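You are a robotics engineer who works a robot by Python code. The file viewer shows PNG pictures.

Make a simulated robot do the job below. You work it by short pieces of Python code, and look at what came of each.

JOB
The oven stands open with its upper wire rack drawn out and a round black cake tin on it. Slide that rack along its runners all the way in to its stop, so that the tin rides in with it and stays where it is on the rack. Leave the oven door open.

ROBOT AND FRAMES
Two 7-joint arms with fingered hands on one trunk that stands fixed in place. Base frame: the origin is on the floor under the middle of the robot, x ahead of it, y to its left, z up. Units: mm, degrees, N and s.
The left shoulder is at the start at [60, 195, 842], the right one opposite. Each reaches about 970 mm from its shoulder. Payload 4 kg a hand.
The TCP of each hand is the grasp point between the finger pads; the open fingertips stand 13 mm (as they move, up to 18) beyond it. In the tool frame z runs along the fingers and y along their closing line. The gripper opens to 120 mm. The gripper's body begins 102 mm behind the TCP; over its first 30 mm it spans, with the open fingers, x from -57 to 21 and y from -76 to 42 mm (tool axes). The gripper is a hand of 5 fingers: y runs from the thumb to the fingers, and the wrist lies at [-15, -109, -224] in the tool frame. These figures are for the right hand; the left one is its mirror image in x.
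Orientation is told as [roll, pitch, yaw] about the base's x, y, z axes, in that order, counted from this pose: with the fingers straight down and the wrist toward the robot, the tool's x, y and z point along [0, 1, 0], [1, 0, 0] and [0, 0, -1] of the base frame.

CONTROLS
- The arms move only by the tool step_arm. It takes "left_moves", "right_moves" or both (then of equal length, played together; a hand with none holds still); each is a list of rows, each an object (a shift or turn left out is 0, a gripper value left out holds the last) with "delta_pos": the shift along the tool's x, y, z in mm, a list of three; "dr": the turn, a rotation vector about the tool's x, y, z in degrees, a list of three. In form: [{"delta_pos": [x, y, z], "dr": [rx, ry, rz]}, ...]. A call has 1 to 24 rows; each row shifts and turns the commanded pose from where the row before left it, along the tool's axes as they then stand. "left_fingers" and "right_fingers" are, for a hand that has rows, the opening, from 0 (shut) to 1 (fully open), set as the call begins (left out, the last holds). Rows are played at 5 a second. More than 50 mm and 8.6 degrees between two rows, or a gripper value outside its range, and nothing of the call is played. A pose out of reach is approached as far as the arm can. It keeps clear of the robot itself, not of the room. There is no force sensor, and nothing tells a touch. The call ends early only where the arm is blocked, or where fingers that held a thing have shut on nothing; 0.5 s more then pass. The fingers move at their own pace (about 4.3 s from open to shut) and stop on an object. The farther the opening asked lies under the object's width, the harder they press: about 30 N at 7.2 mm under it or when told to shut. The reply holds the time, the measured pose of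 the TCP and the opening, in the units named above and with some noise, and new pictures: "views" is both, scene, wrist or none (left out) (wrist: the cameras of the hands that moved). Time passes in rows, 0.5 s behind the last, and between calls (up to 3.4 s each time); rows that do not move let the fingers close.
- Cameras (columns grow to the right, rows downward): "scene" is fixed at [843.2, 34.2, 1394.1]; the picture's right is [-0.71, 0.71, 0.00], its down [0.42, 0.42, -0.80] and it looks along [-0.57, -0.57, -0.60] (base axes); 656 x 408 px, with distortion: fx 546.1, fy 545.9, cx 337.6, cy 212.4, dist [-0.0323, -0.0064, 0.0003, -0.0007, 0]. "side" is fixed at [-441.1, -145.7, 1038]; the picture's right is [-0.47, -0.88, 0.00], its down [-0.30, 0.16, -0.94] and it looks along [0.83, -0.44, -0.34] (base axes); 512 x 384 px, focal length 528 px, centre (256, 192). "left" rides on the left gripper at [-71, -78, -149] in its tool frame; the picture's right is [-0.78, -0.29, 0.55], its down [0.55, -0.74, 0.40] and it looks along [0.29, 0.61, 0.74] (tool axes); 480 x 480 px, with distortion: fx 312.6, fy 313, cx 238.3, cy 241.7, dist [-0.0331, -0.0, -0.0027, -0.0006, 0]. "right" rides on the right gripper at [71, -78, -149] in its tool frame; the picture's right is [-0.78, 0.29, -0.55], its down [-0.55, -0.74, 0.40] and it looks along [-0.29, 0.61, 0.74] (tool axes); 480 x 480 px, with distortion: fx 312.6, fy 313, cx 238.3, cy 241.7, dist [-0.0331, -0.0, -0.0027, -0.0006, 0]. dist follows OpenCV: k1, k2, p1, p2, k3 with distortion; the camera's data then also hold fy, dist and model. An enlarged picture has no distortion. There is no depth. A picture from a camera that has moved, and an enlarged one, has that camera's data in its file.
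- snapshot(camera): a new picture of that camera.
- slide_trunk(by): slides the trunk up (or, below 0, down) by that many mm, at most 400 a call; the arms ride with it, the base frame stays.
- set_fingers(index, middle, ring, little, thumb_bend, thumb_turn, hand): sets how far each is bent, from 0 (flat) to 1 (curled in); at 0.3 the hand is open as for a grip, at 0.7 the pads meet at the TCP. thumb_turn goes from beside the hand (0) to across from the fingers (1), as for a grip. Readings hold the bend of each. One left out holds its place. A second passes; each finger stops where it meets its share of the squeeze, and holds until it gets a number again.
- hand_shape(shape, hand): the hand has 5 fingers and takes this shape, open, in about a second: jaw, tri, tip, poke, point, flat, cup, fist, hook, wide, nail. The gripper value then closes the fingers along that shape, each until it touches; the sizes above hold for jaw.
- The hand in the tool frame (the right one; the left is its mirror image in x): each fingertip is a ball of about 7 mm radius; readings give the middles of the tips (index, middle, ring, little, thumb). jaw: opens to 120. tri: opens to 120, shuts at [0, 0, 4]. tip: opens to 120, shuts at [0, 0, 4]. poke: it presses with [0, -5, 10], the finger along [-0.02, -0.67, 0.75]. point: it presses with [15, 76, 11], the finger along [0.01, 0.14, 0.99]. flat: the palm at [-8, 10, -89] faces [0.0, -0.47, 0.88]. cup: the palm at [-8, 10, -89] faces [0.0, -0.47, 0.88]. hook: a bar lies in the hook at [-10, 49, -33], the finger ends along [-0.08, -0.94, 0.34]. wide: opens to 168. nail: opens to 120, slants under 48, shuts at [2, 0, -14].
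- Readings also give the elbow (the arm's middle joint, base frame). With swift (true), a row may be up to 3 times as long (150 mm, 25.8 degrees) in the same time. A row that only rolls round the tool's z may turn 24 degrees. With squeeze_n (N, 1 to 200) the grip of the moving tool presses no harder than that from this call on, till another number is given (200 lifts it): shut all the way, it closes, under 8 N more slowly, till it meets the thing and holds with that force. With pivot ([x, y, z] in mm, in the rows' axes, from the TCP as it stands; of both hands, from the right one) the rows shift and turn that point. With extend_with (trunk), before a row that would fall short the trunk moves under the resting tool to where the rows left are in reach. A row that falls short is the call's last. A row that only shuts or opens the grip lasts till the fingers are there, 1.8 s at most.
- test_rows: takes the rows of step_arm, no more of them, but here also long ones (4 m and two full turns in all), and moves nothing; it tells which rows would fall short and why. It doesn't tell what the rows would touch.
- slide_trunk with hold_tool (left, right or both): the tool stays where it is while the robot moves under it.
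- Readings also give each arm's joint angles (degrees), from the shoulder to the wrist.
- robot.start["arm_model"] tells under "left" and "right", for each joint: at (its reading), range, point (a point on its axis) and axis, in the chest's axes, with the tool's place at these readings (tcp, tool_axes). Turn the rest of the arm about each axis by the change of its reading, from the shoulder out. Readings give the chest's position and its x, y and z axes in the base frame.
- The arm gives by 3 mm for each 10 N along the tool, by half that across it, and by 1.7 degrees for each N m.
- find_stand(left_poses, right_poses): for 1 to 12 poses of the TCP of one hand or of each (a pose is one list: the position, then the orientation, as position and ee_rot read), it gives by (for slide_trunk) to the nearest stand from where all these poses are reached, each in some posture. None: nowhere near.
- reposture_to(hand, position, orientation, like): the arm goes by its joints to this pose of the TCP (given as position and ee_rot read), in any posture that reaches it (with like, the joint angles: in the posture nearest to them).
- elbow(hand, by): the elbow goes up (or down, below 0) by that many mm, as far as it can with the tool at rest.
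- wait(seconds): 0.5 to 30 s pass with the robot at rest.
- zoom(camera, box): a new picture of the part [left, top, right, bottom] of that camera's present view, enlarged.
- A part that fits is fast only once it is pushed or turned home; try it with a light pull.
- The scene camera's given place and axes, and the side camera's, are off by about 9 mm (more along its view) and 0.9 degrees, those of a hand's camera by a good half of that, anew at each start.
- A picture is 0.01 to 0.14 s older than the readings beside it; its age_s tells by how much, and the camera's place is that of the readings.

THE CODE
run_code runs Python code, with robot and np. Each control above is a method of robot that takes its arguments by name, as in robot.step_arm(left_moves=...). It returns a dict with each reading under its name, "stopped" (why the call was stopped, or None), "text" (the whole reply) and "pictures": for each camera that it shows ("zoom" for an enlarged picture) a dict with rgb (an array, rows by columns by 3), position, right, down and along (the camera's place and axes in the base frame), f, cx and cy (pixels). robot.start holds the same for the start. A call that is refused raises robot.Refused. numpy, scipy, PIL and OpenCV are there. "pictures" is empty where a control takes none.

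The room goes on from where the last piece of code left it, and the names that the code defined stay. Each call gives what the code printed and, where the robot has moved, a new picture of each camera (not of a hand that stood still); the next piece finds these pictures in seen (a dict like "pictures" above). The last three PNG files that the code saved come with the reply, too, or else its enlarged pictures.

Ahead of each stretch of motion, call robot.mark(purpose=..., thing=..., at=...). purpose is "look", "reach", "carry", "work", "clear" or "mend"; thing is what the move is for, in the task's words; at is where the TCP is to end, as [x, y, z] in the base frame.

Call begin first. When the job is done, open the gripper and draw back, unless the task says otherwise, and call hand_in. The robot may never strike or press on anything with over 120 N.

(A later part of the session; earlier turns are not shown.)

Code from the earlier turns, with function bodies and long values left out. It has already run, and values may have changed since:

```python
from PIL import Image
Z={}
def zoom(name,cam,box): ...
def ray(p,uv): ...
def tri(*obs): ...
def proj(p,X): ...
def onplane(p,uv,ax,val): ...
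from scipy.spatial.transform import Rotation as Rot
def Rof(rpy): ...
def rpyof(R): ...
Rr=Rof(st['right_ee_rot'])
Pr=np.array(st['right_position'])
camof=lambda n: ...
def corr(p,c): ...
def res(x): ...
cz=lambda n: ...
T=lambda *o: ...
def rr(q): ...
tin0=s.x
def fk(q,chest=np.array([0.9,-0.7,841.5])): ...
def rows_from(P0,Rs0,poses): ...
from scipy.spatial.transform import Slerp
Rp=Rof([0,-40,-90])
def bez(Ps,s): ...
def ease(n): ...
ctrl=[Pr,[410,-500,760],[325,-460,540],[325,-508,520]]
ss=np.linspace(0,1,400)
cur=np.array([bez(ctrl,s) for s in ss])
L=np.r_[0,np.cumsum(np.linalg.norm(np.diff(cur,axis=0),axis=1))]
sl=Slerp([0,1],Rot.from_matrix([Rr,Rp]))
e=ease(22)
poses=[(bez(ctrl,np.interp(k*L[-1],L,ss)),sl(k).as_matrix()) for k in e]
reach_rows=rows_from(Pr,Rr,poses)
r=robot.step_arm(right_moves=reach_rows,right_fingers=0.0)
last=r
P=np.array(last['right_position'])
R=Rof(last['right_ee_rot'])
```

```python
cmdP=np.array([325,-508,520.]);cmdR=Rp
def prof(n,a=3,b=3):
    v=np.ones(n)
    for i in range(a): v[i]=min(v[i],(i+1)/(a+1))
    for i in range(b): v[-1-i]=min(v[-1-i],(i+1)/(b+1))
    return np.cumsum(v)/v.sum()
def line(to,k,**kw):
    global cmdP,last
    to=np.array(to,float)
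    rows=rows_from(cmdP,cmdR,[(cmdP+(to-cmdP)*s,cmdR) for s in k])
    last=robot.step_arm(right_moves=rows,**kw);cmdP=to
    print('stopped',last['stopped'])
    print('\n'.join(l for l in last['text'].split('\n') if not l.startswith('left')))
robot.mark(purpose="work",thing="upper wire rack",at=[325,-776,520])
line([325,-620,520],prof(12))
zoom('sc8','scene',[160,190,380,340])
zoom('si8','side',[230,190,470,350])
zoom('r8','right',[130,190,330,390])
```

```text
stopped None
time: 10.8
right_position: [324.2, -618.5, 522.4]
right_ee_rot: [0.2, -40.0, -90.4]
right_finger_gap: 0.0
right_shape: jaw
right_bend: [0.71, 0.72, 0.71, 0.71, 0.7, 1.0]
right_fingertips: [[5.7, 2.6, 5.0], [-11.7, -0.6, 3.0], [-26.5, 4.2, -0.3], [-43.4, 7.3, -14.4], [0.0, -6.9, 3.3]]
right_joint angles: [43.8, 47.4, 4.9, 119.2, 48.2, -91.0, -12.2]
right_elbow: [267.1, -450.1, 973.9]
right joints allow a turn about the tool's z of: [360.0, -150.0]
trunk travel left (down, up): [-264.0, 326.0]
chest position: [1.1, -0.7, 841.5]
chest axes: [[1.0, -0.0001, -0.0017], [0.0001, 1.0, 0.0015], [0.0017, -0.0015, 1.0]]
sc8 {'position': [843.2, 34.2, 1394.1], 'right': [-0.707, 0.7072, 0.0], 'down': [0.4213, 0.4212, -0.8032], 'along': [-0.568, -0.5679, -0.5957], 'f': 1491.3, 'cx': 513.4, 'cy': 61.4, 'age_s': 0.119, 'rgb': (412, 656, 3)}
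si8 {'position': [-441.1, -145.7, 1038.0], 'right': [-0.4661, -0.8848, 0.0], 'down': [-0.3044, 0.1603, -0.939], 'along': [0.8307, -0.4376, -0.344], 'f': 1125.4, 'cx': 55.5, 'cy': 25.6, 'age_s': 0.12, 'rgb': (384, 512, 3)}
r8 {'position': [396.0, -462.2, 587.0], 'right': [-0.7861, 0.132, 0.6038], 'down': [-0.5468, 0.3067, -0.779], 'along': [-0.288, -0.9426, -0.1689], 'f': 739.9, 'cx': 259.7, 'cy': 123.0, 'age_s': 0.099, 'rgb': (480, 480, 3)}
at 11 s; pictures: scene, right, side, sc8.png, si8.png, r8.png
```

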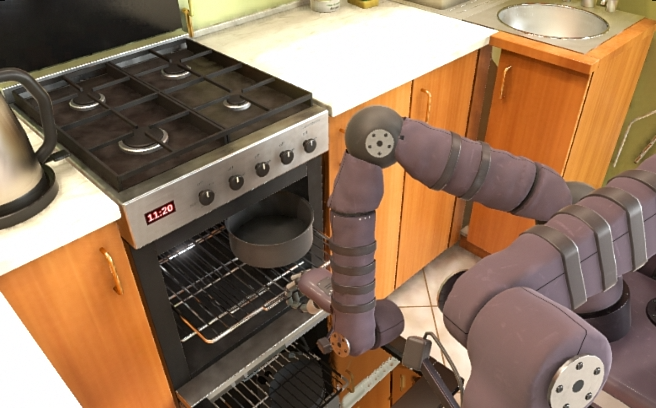

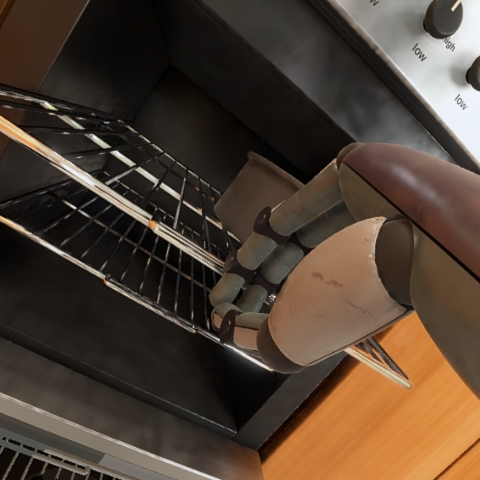

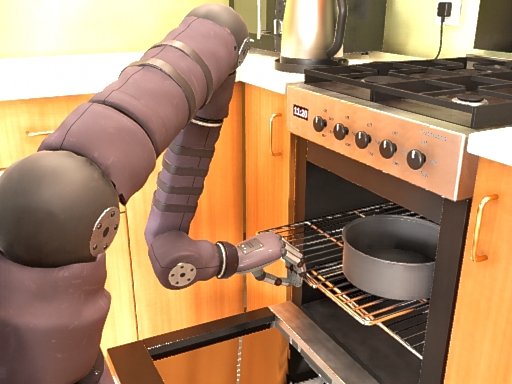

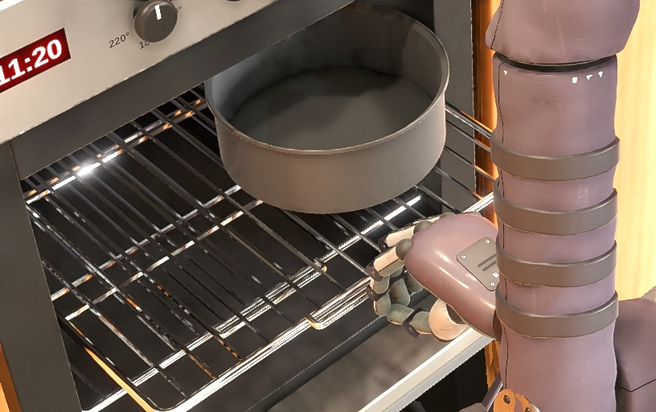

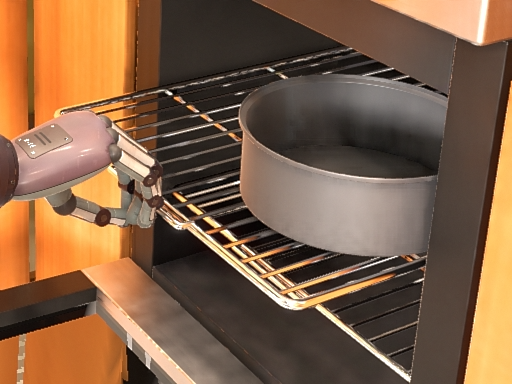

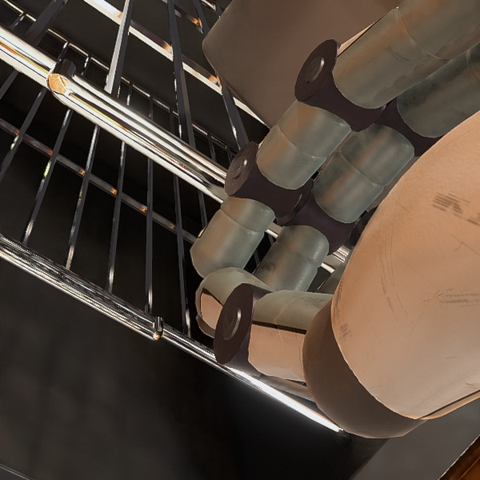

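```python
print('hfc',T(('r8',(58,83)),('sc8',(316,325))),onplane(cz('sc8'),(316,325),2,531))
print('nearc',onplane(cz('si8'),(292,305),2,527.8),'hnc',onplane(cz('si8'),(178,227),2,531.7))
from PIL import ImageDraw
def overlay(n,dy,fn):
    im=Image.fromarray(Z[n]['rgb']).copy();d=ImageDraw.Draw(im)
    for a in np.linspace(0,2*np.pi,60):
        u,v=proj(cz(n),[tin0[0]+tin0[3]*np.cos(a),tin0[1]-dy+tin0[3]*np.sin(a),tin0[2]]);d.ellipse([u-1,v-1,u+1,v+1],fill=(0,255,0))
    im.save(fn)
overlay('si1',0,'o0.png');overlay('si8',82,'o1.png');overlay('sc8',82,'o2.png')
print(robot.test_rows(right_moves=rows_from(cmdP,cmdR,[([325,-800,520],Rp)]))['text'])
```

```text
hfc (array([ 385.5, -637.9,  533. ]), [0.3, 0.3]) [ 384.7 -639.3  531. ]
nearc [ 131.1 -652.4  527.8] hnc [ 263.  -634.7  531.7]
every row is in reach
right fingertips at the last pose, as now bent (base frame): [[331.0, -805.0, 520.0], [314.0, -802.0, 519.0], [298.0, -803.0, 524.0], [282.0, -795.0, 537.0], [325.0, -796.0, 515.0]]
at 11 s; pictures: scene, side, o0.png, o1.png, o2.png
```

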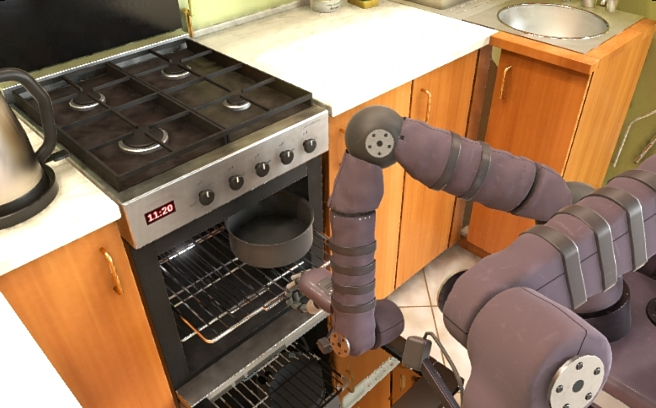

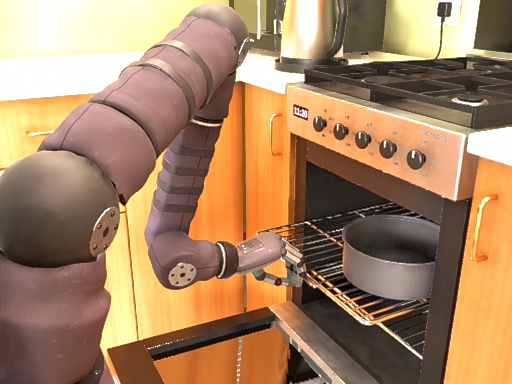

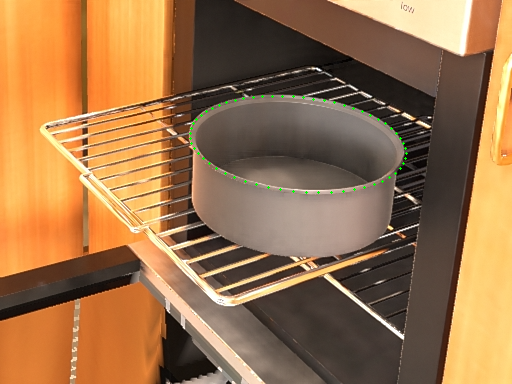

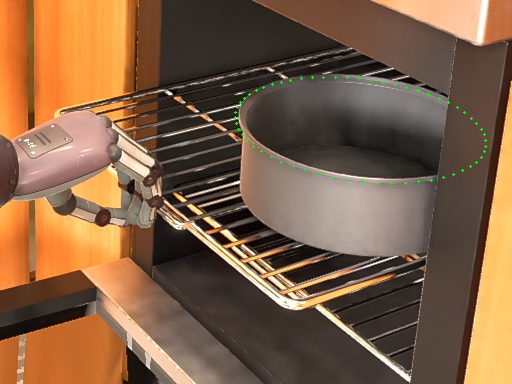

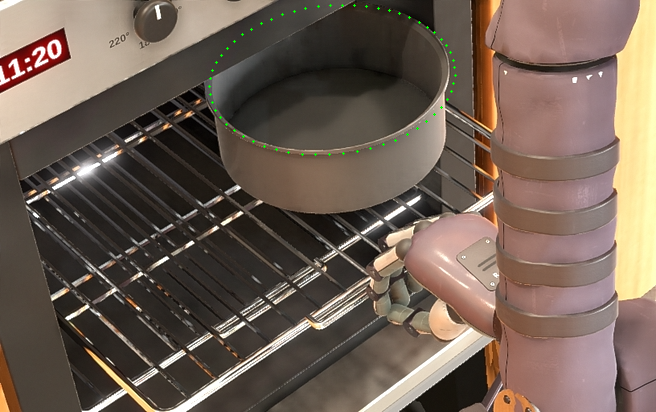

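```python
robot.mark(purpose="work",thing="upper wire rack",at=[325,-779,520])
v=np.array([3,6,9,12,12,12,12,12,12,12,12,11,9,7,5,4,3,2.5,2,1.5]);print(v.sum())
line([325,-779,520],np.cumsum(v)/v.sum())
zoom('sc9','scene',[150,190,330,330])
zoom('si9','side',[290,190,450,330])
zoom('r9','right',[130,190,330,390])
```

```text
159.0
stopped None
time: 15.4
right_position: [325.4, -772.7, 522.2]
right_ee_rot: [0.1, -40.3, -90.4]
right_finger_gap: 0.0
right_shape: jaw
right_bend: [0.71, 0.73, 0.71, 0.71, 0.7, 1.0]
right_fingertips: [[6.3, 2.2, 4.1], [-10.9, -3.1, 1.1], [-26.5, 4.2, -0.3], [-43.4, 7.3, -14.4], [-0.4, -8.0, 3.1]]
right_joint angles: [52.4, 46.7, 0.1, 100.0, 40.0, -71.2, -20.7]
right_elbow: [231.8, -477.1, 964.5]
right joints allow a turn about the tool's z of: [360.0, -360.0]
trunk travel left (down, up): [-264.0, 326.0]
chest position: [1.5, 0.7, 842.2]
chest axes: [[1.0, 0.0002, -0.0015], [-0.0002, 1.0, 0.0009], [0.0015, -0.0009, 1.0]]
sc9 {'position': [843.2, 34.2, 1394.1], 'right': [-0.707, 0.7072, 0.0], 'down': [0.4213, 0.4212, -0.8032], 'along': [-0.568, -0.5679, -0.5957], 'f': 1597.2, 'cx': 614.7, 'cy': 65.7, 'age_s': 0.114, 'rgb': (412, 656, 3)}
si9 {'position': [-441.1, -145.7, 1038.0], 'right': [-0.4661, -0.8848, 0.0], 'down': [-0.3044, 0.1603, -0.939], 'along': [0.8307, -0.4376, -0.344], 'f': 1446.9, 'cx': -56.7, 'cy': 5.5, 'age_s': 0.115, 'rgb': (384, 512, 3)}
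r9 {'position': [397.1, -617.9, 585.4], 'right': [-0.7864, 0.1348, 0.6028], 'down': [-0.5452, 0.3074, -0.7799], 'along': [-0.2905, -0.942, -0.1683], 'f': 739.9, 'cx': 259.7, 'cy': 123.0, 'age_s': 0.095, 'rgb': (480, 480, 3)}
at 15 s; pictures: scene, right, side, sc9.png, si9.png, r9.png
```

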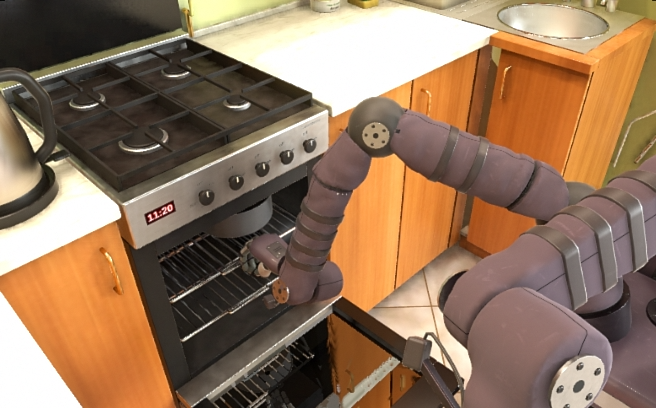

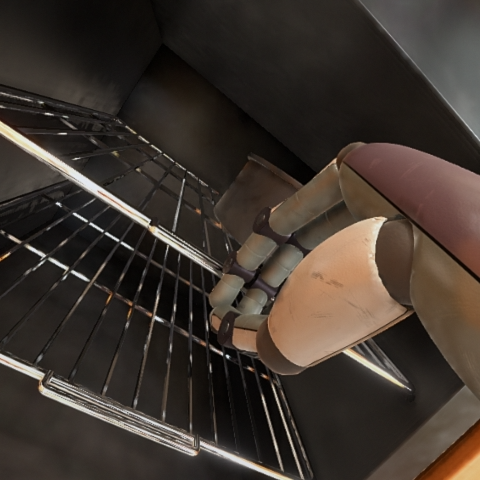

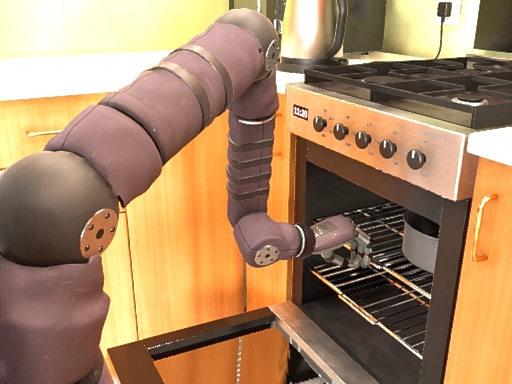

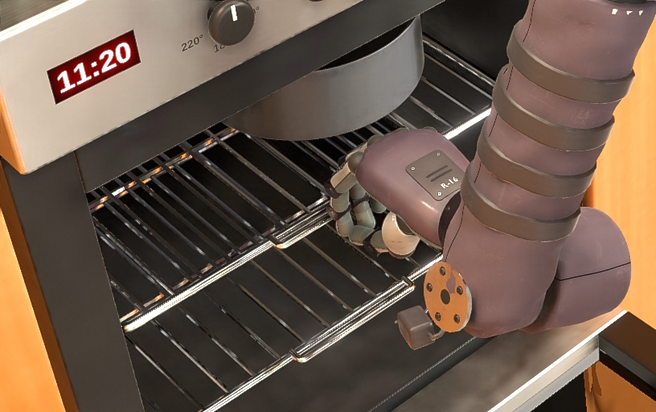

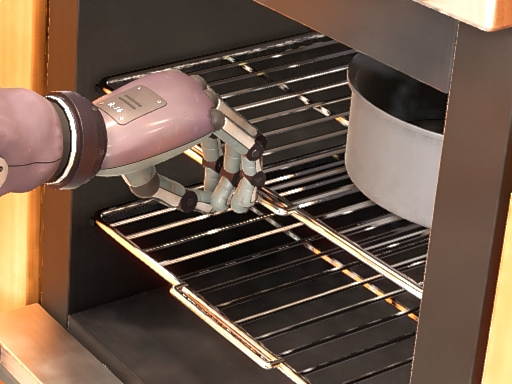

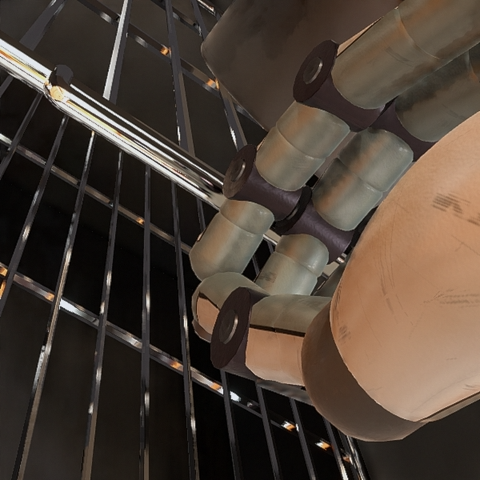

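```python
Z['r10']=seen['right']
print('upper hfc',T(('r9',(55,90)),('sc9',(281,246))),onplane(cz('sc9'),(281,246),2,531.5))
print('lower hfc',T(('r10',(43,390)),('sc9',(303,359)),('si9',(172,291))))
print('upper hnc',onplane(cz('si9'),(281,212),2,531.7),'lower hnc',T(('r10',(194,452)),('si9',(267,366))))
print('far corners',onplane(cz('si9'),(102,85),0,518.4),onplane(cz('si9'),(97,218),0,518.4))
overlay('si9',241,'o1.png');overlay('sc9',241,'o2.png')
p=zoom('r11','right',[60,60,260,260])
Image.fromarray((255*(p['rgb']/255.)**0.55).astype('uint8')).save('r11.png')
```

```text
upper hfc (array([ 385.2, -790. ,  531.4]), [0.7, 0.7]) [ 384.4 -790.3  531.5]
lower hfc (array([ 383.2, -789.3,  400.7]), [1.6, 1.2, 0.4])
upper hnc [ 264.1 -789.2  531.7] lower hnc (array([ 265.5, -790.4,  399.7]), [1.0, 1.0])
far corners [ 518.4 -804.9  528.1] [ 518.4 -805.9  397.5]
r11 {'position': [397.1, -617.9, 585.4], 'right': [-0.7864, 0.1348, 0.6028], 'down': [-0.5452, 0.3074, -0.7799], 'along': [-0.2905, -0.942, -0.1683], 'f': 737.1, 'cx': 428.1, 'cy': 435.1, 'age_s': 0.095, 'rgb': (480, 480, 3)}
at 15 s; pictures: o1.png, o2.png, r11.png
```

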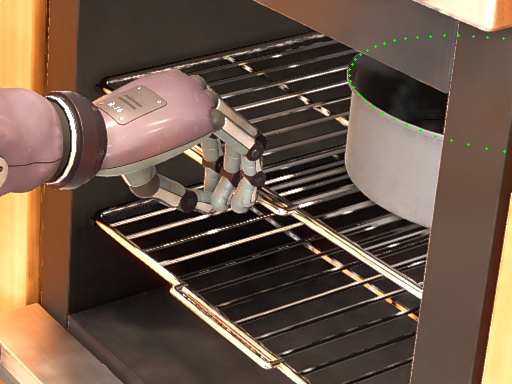

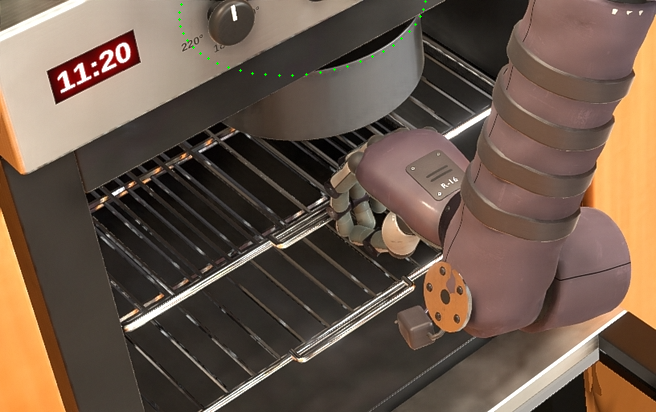

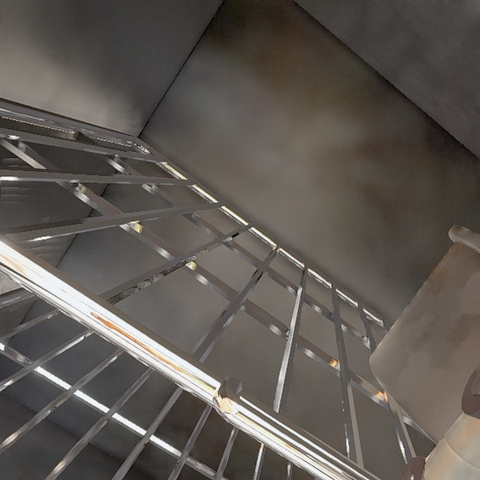

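```python
end=[330,-560,580]
ctrl=[cmdP,[325,-680,520],[327,-610,540],end]
k=prof(12,2,3)
rows=rows_from(cmdP,cmdR,[(bez(ctrl,s),cmdR) for s in k])
t=robot.test_rows(right_moves=rows)['text'];print(t)
if t.startswith('every row'):
    robot.mark(purpose="clear",thing="upper wire rack",at=end)
    last=robot.step_arm(right_moves=rows,right_fingers=1.0);cmdP=np.array(end,float)
    print(last['stopped'],last['text'])
    zoom('sc10','scene',[150,190,330,330])
    zoom('si10','side',[290,190,450,330])
    overlay('si10',241,'o1.png');overlay('sc10',241,'o2.png')
    zoom('si11','side',[270,100,490,280])
```

```text
every row is in reach
right fingertips at the last pose, as now bent (base frame): [[336.0, -563.0, 579.0], [319.0, -558.0, 578.0], [303.0, -562.0, 584.0], [287.0, -555.0, 597.0], [330.0, -555.0, 574.0]]
None time: 18.2
left_position: [674.5, -55.5, 854.9]
left_ee_rot: [0.2, 0.1, 0.1]
left_finger_gap: 119.6
left_shape: jaw
left_bend: [0.3, 0.3, 0.3, 0.3, 0.3, 0.97]
left_fingertips: [[-6.0, 66.8, 5.1], [11.9, 67.5, 5.2], [27.0, 68.4, 0.2], [43.1, 69.0, -17.5], [-0.3, -66.4, 1.9]]
left_joint angles: [-65.0, 52.1, -50.8, 75.8, 3.7, 41.5, 27.1]
left_elbow: [210.4, 26.4, 1114.5]
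right_position: [330.1, -559.0, 580.7]
right_ee_rot: [0.3, -40.2, -90.3]
right_finger_gap: 120.2
right_shape: jaw
right_bend: [0.3, 0.3, 0.3, 0.31, 0.28, 0.97]
right_fingertips: [[6.3, 67.1, 4.8], [-10.5, 66.7, 4.2], [-27.5, 68.3, 0.4], [-43.2, 68.5, -18.3], [0.7, -67.4, 0.3]]
right_joint angles: [38.8, 39.6, 9.7, 128.5, 56.5, -95.8, -13.4]
right_elbow: [260.2, -426.0, 1023.6]
right joints allow a turn about the tool's z of: [280.0, -360.0]
trunk travel left (down, up): [-264.0, 326.0]
chest position: [0.7, -1.2, 842.2]
chest axes: [[1.0, 0.0, -0.0018], [0.0, 1.0, 0.0015], [0.0018, -0.0015, 1.0]]
sc10 {'position': [843.2, 34.2, 1394.1], 'right': [-0.707, 0.7072, 0.0], 'down': [0.4213, 0.4212, -0.8032], 'along': [-0.568, -0.5679, -0.5957], 'f': 1597.2, 'cx': 614.7, 'cy': 65.7, 'age_s': 0.111, 'rgb': (412, 656, 3)}
si10 {'position': [-441.1, -145.7, 1038.0], 'right': [-0.4661, -0.8848, 0.0], 'down': [-0.3044, 0.1603, -0.939], 'along': [0.8307, -0.4376, -0.344], 'f': 1446.9, 'cx': -56.7, 'cy': 5.5, 'age_s': 0.112, 'rgb': (384, 512, 3)}
si11 {'position': [-441.1, -145.7, 1038.0], 'right': [-0.4661, -0.8848, 0.0], 'down': [-0.3044, 0.1603, -0.939], 'along': [0.8307, -0.4376, -0.344], 'f': 1125.4, 'cx': -8.5, 'cy': 196.3, 'age_s': 0.112, 'rgb': (384, 512, 3)}
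at 18 s; pictures: scene, right, side, o1.png, o2.png, si11.png
```

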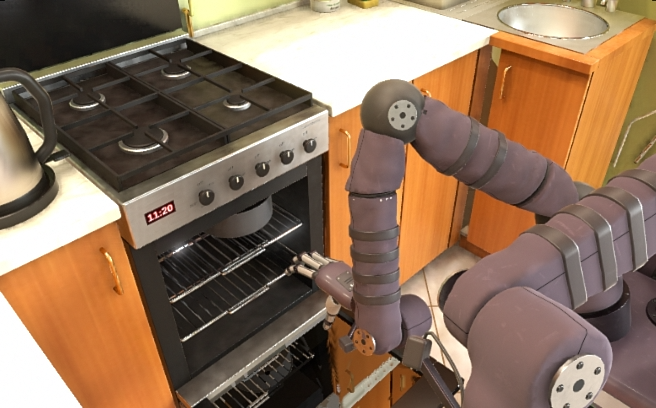

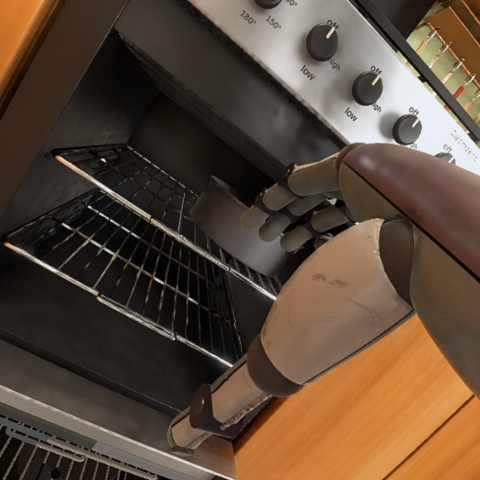

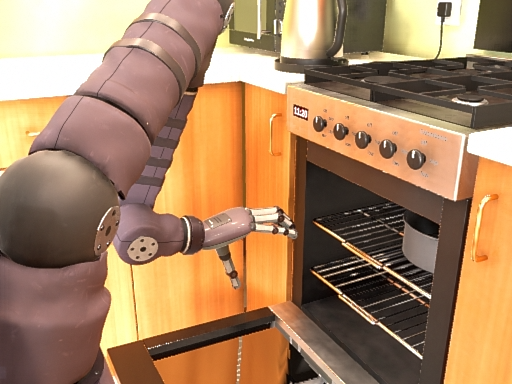

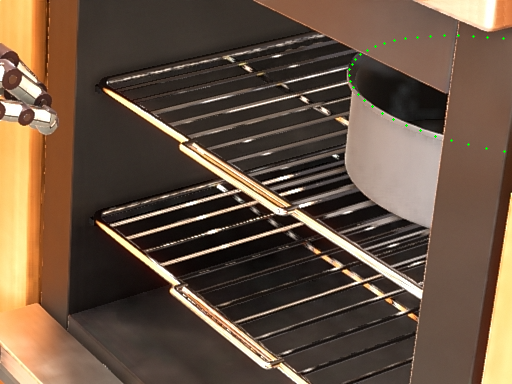

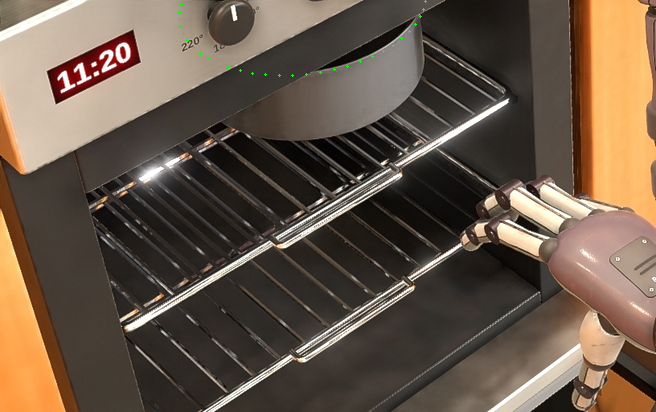

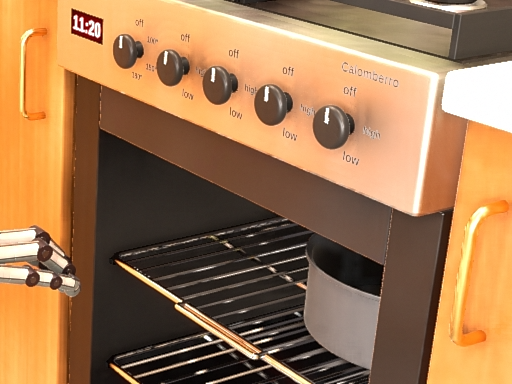

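Request:
hand_in()

```text
Handed in.
```

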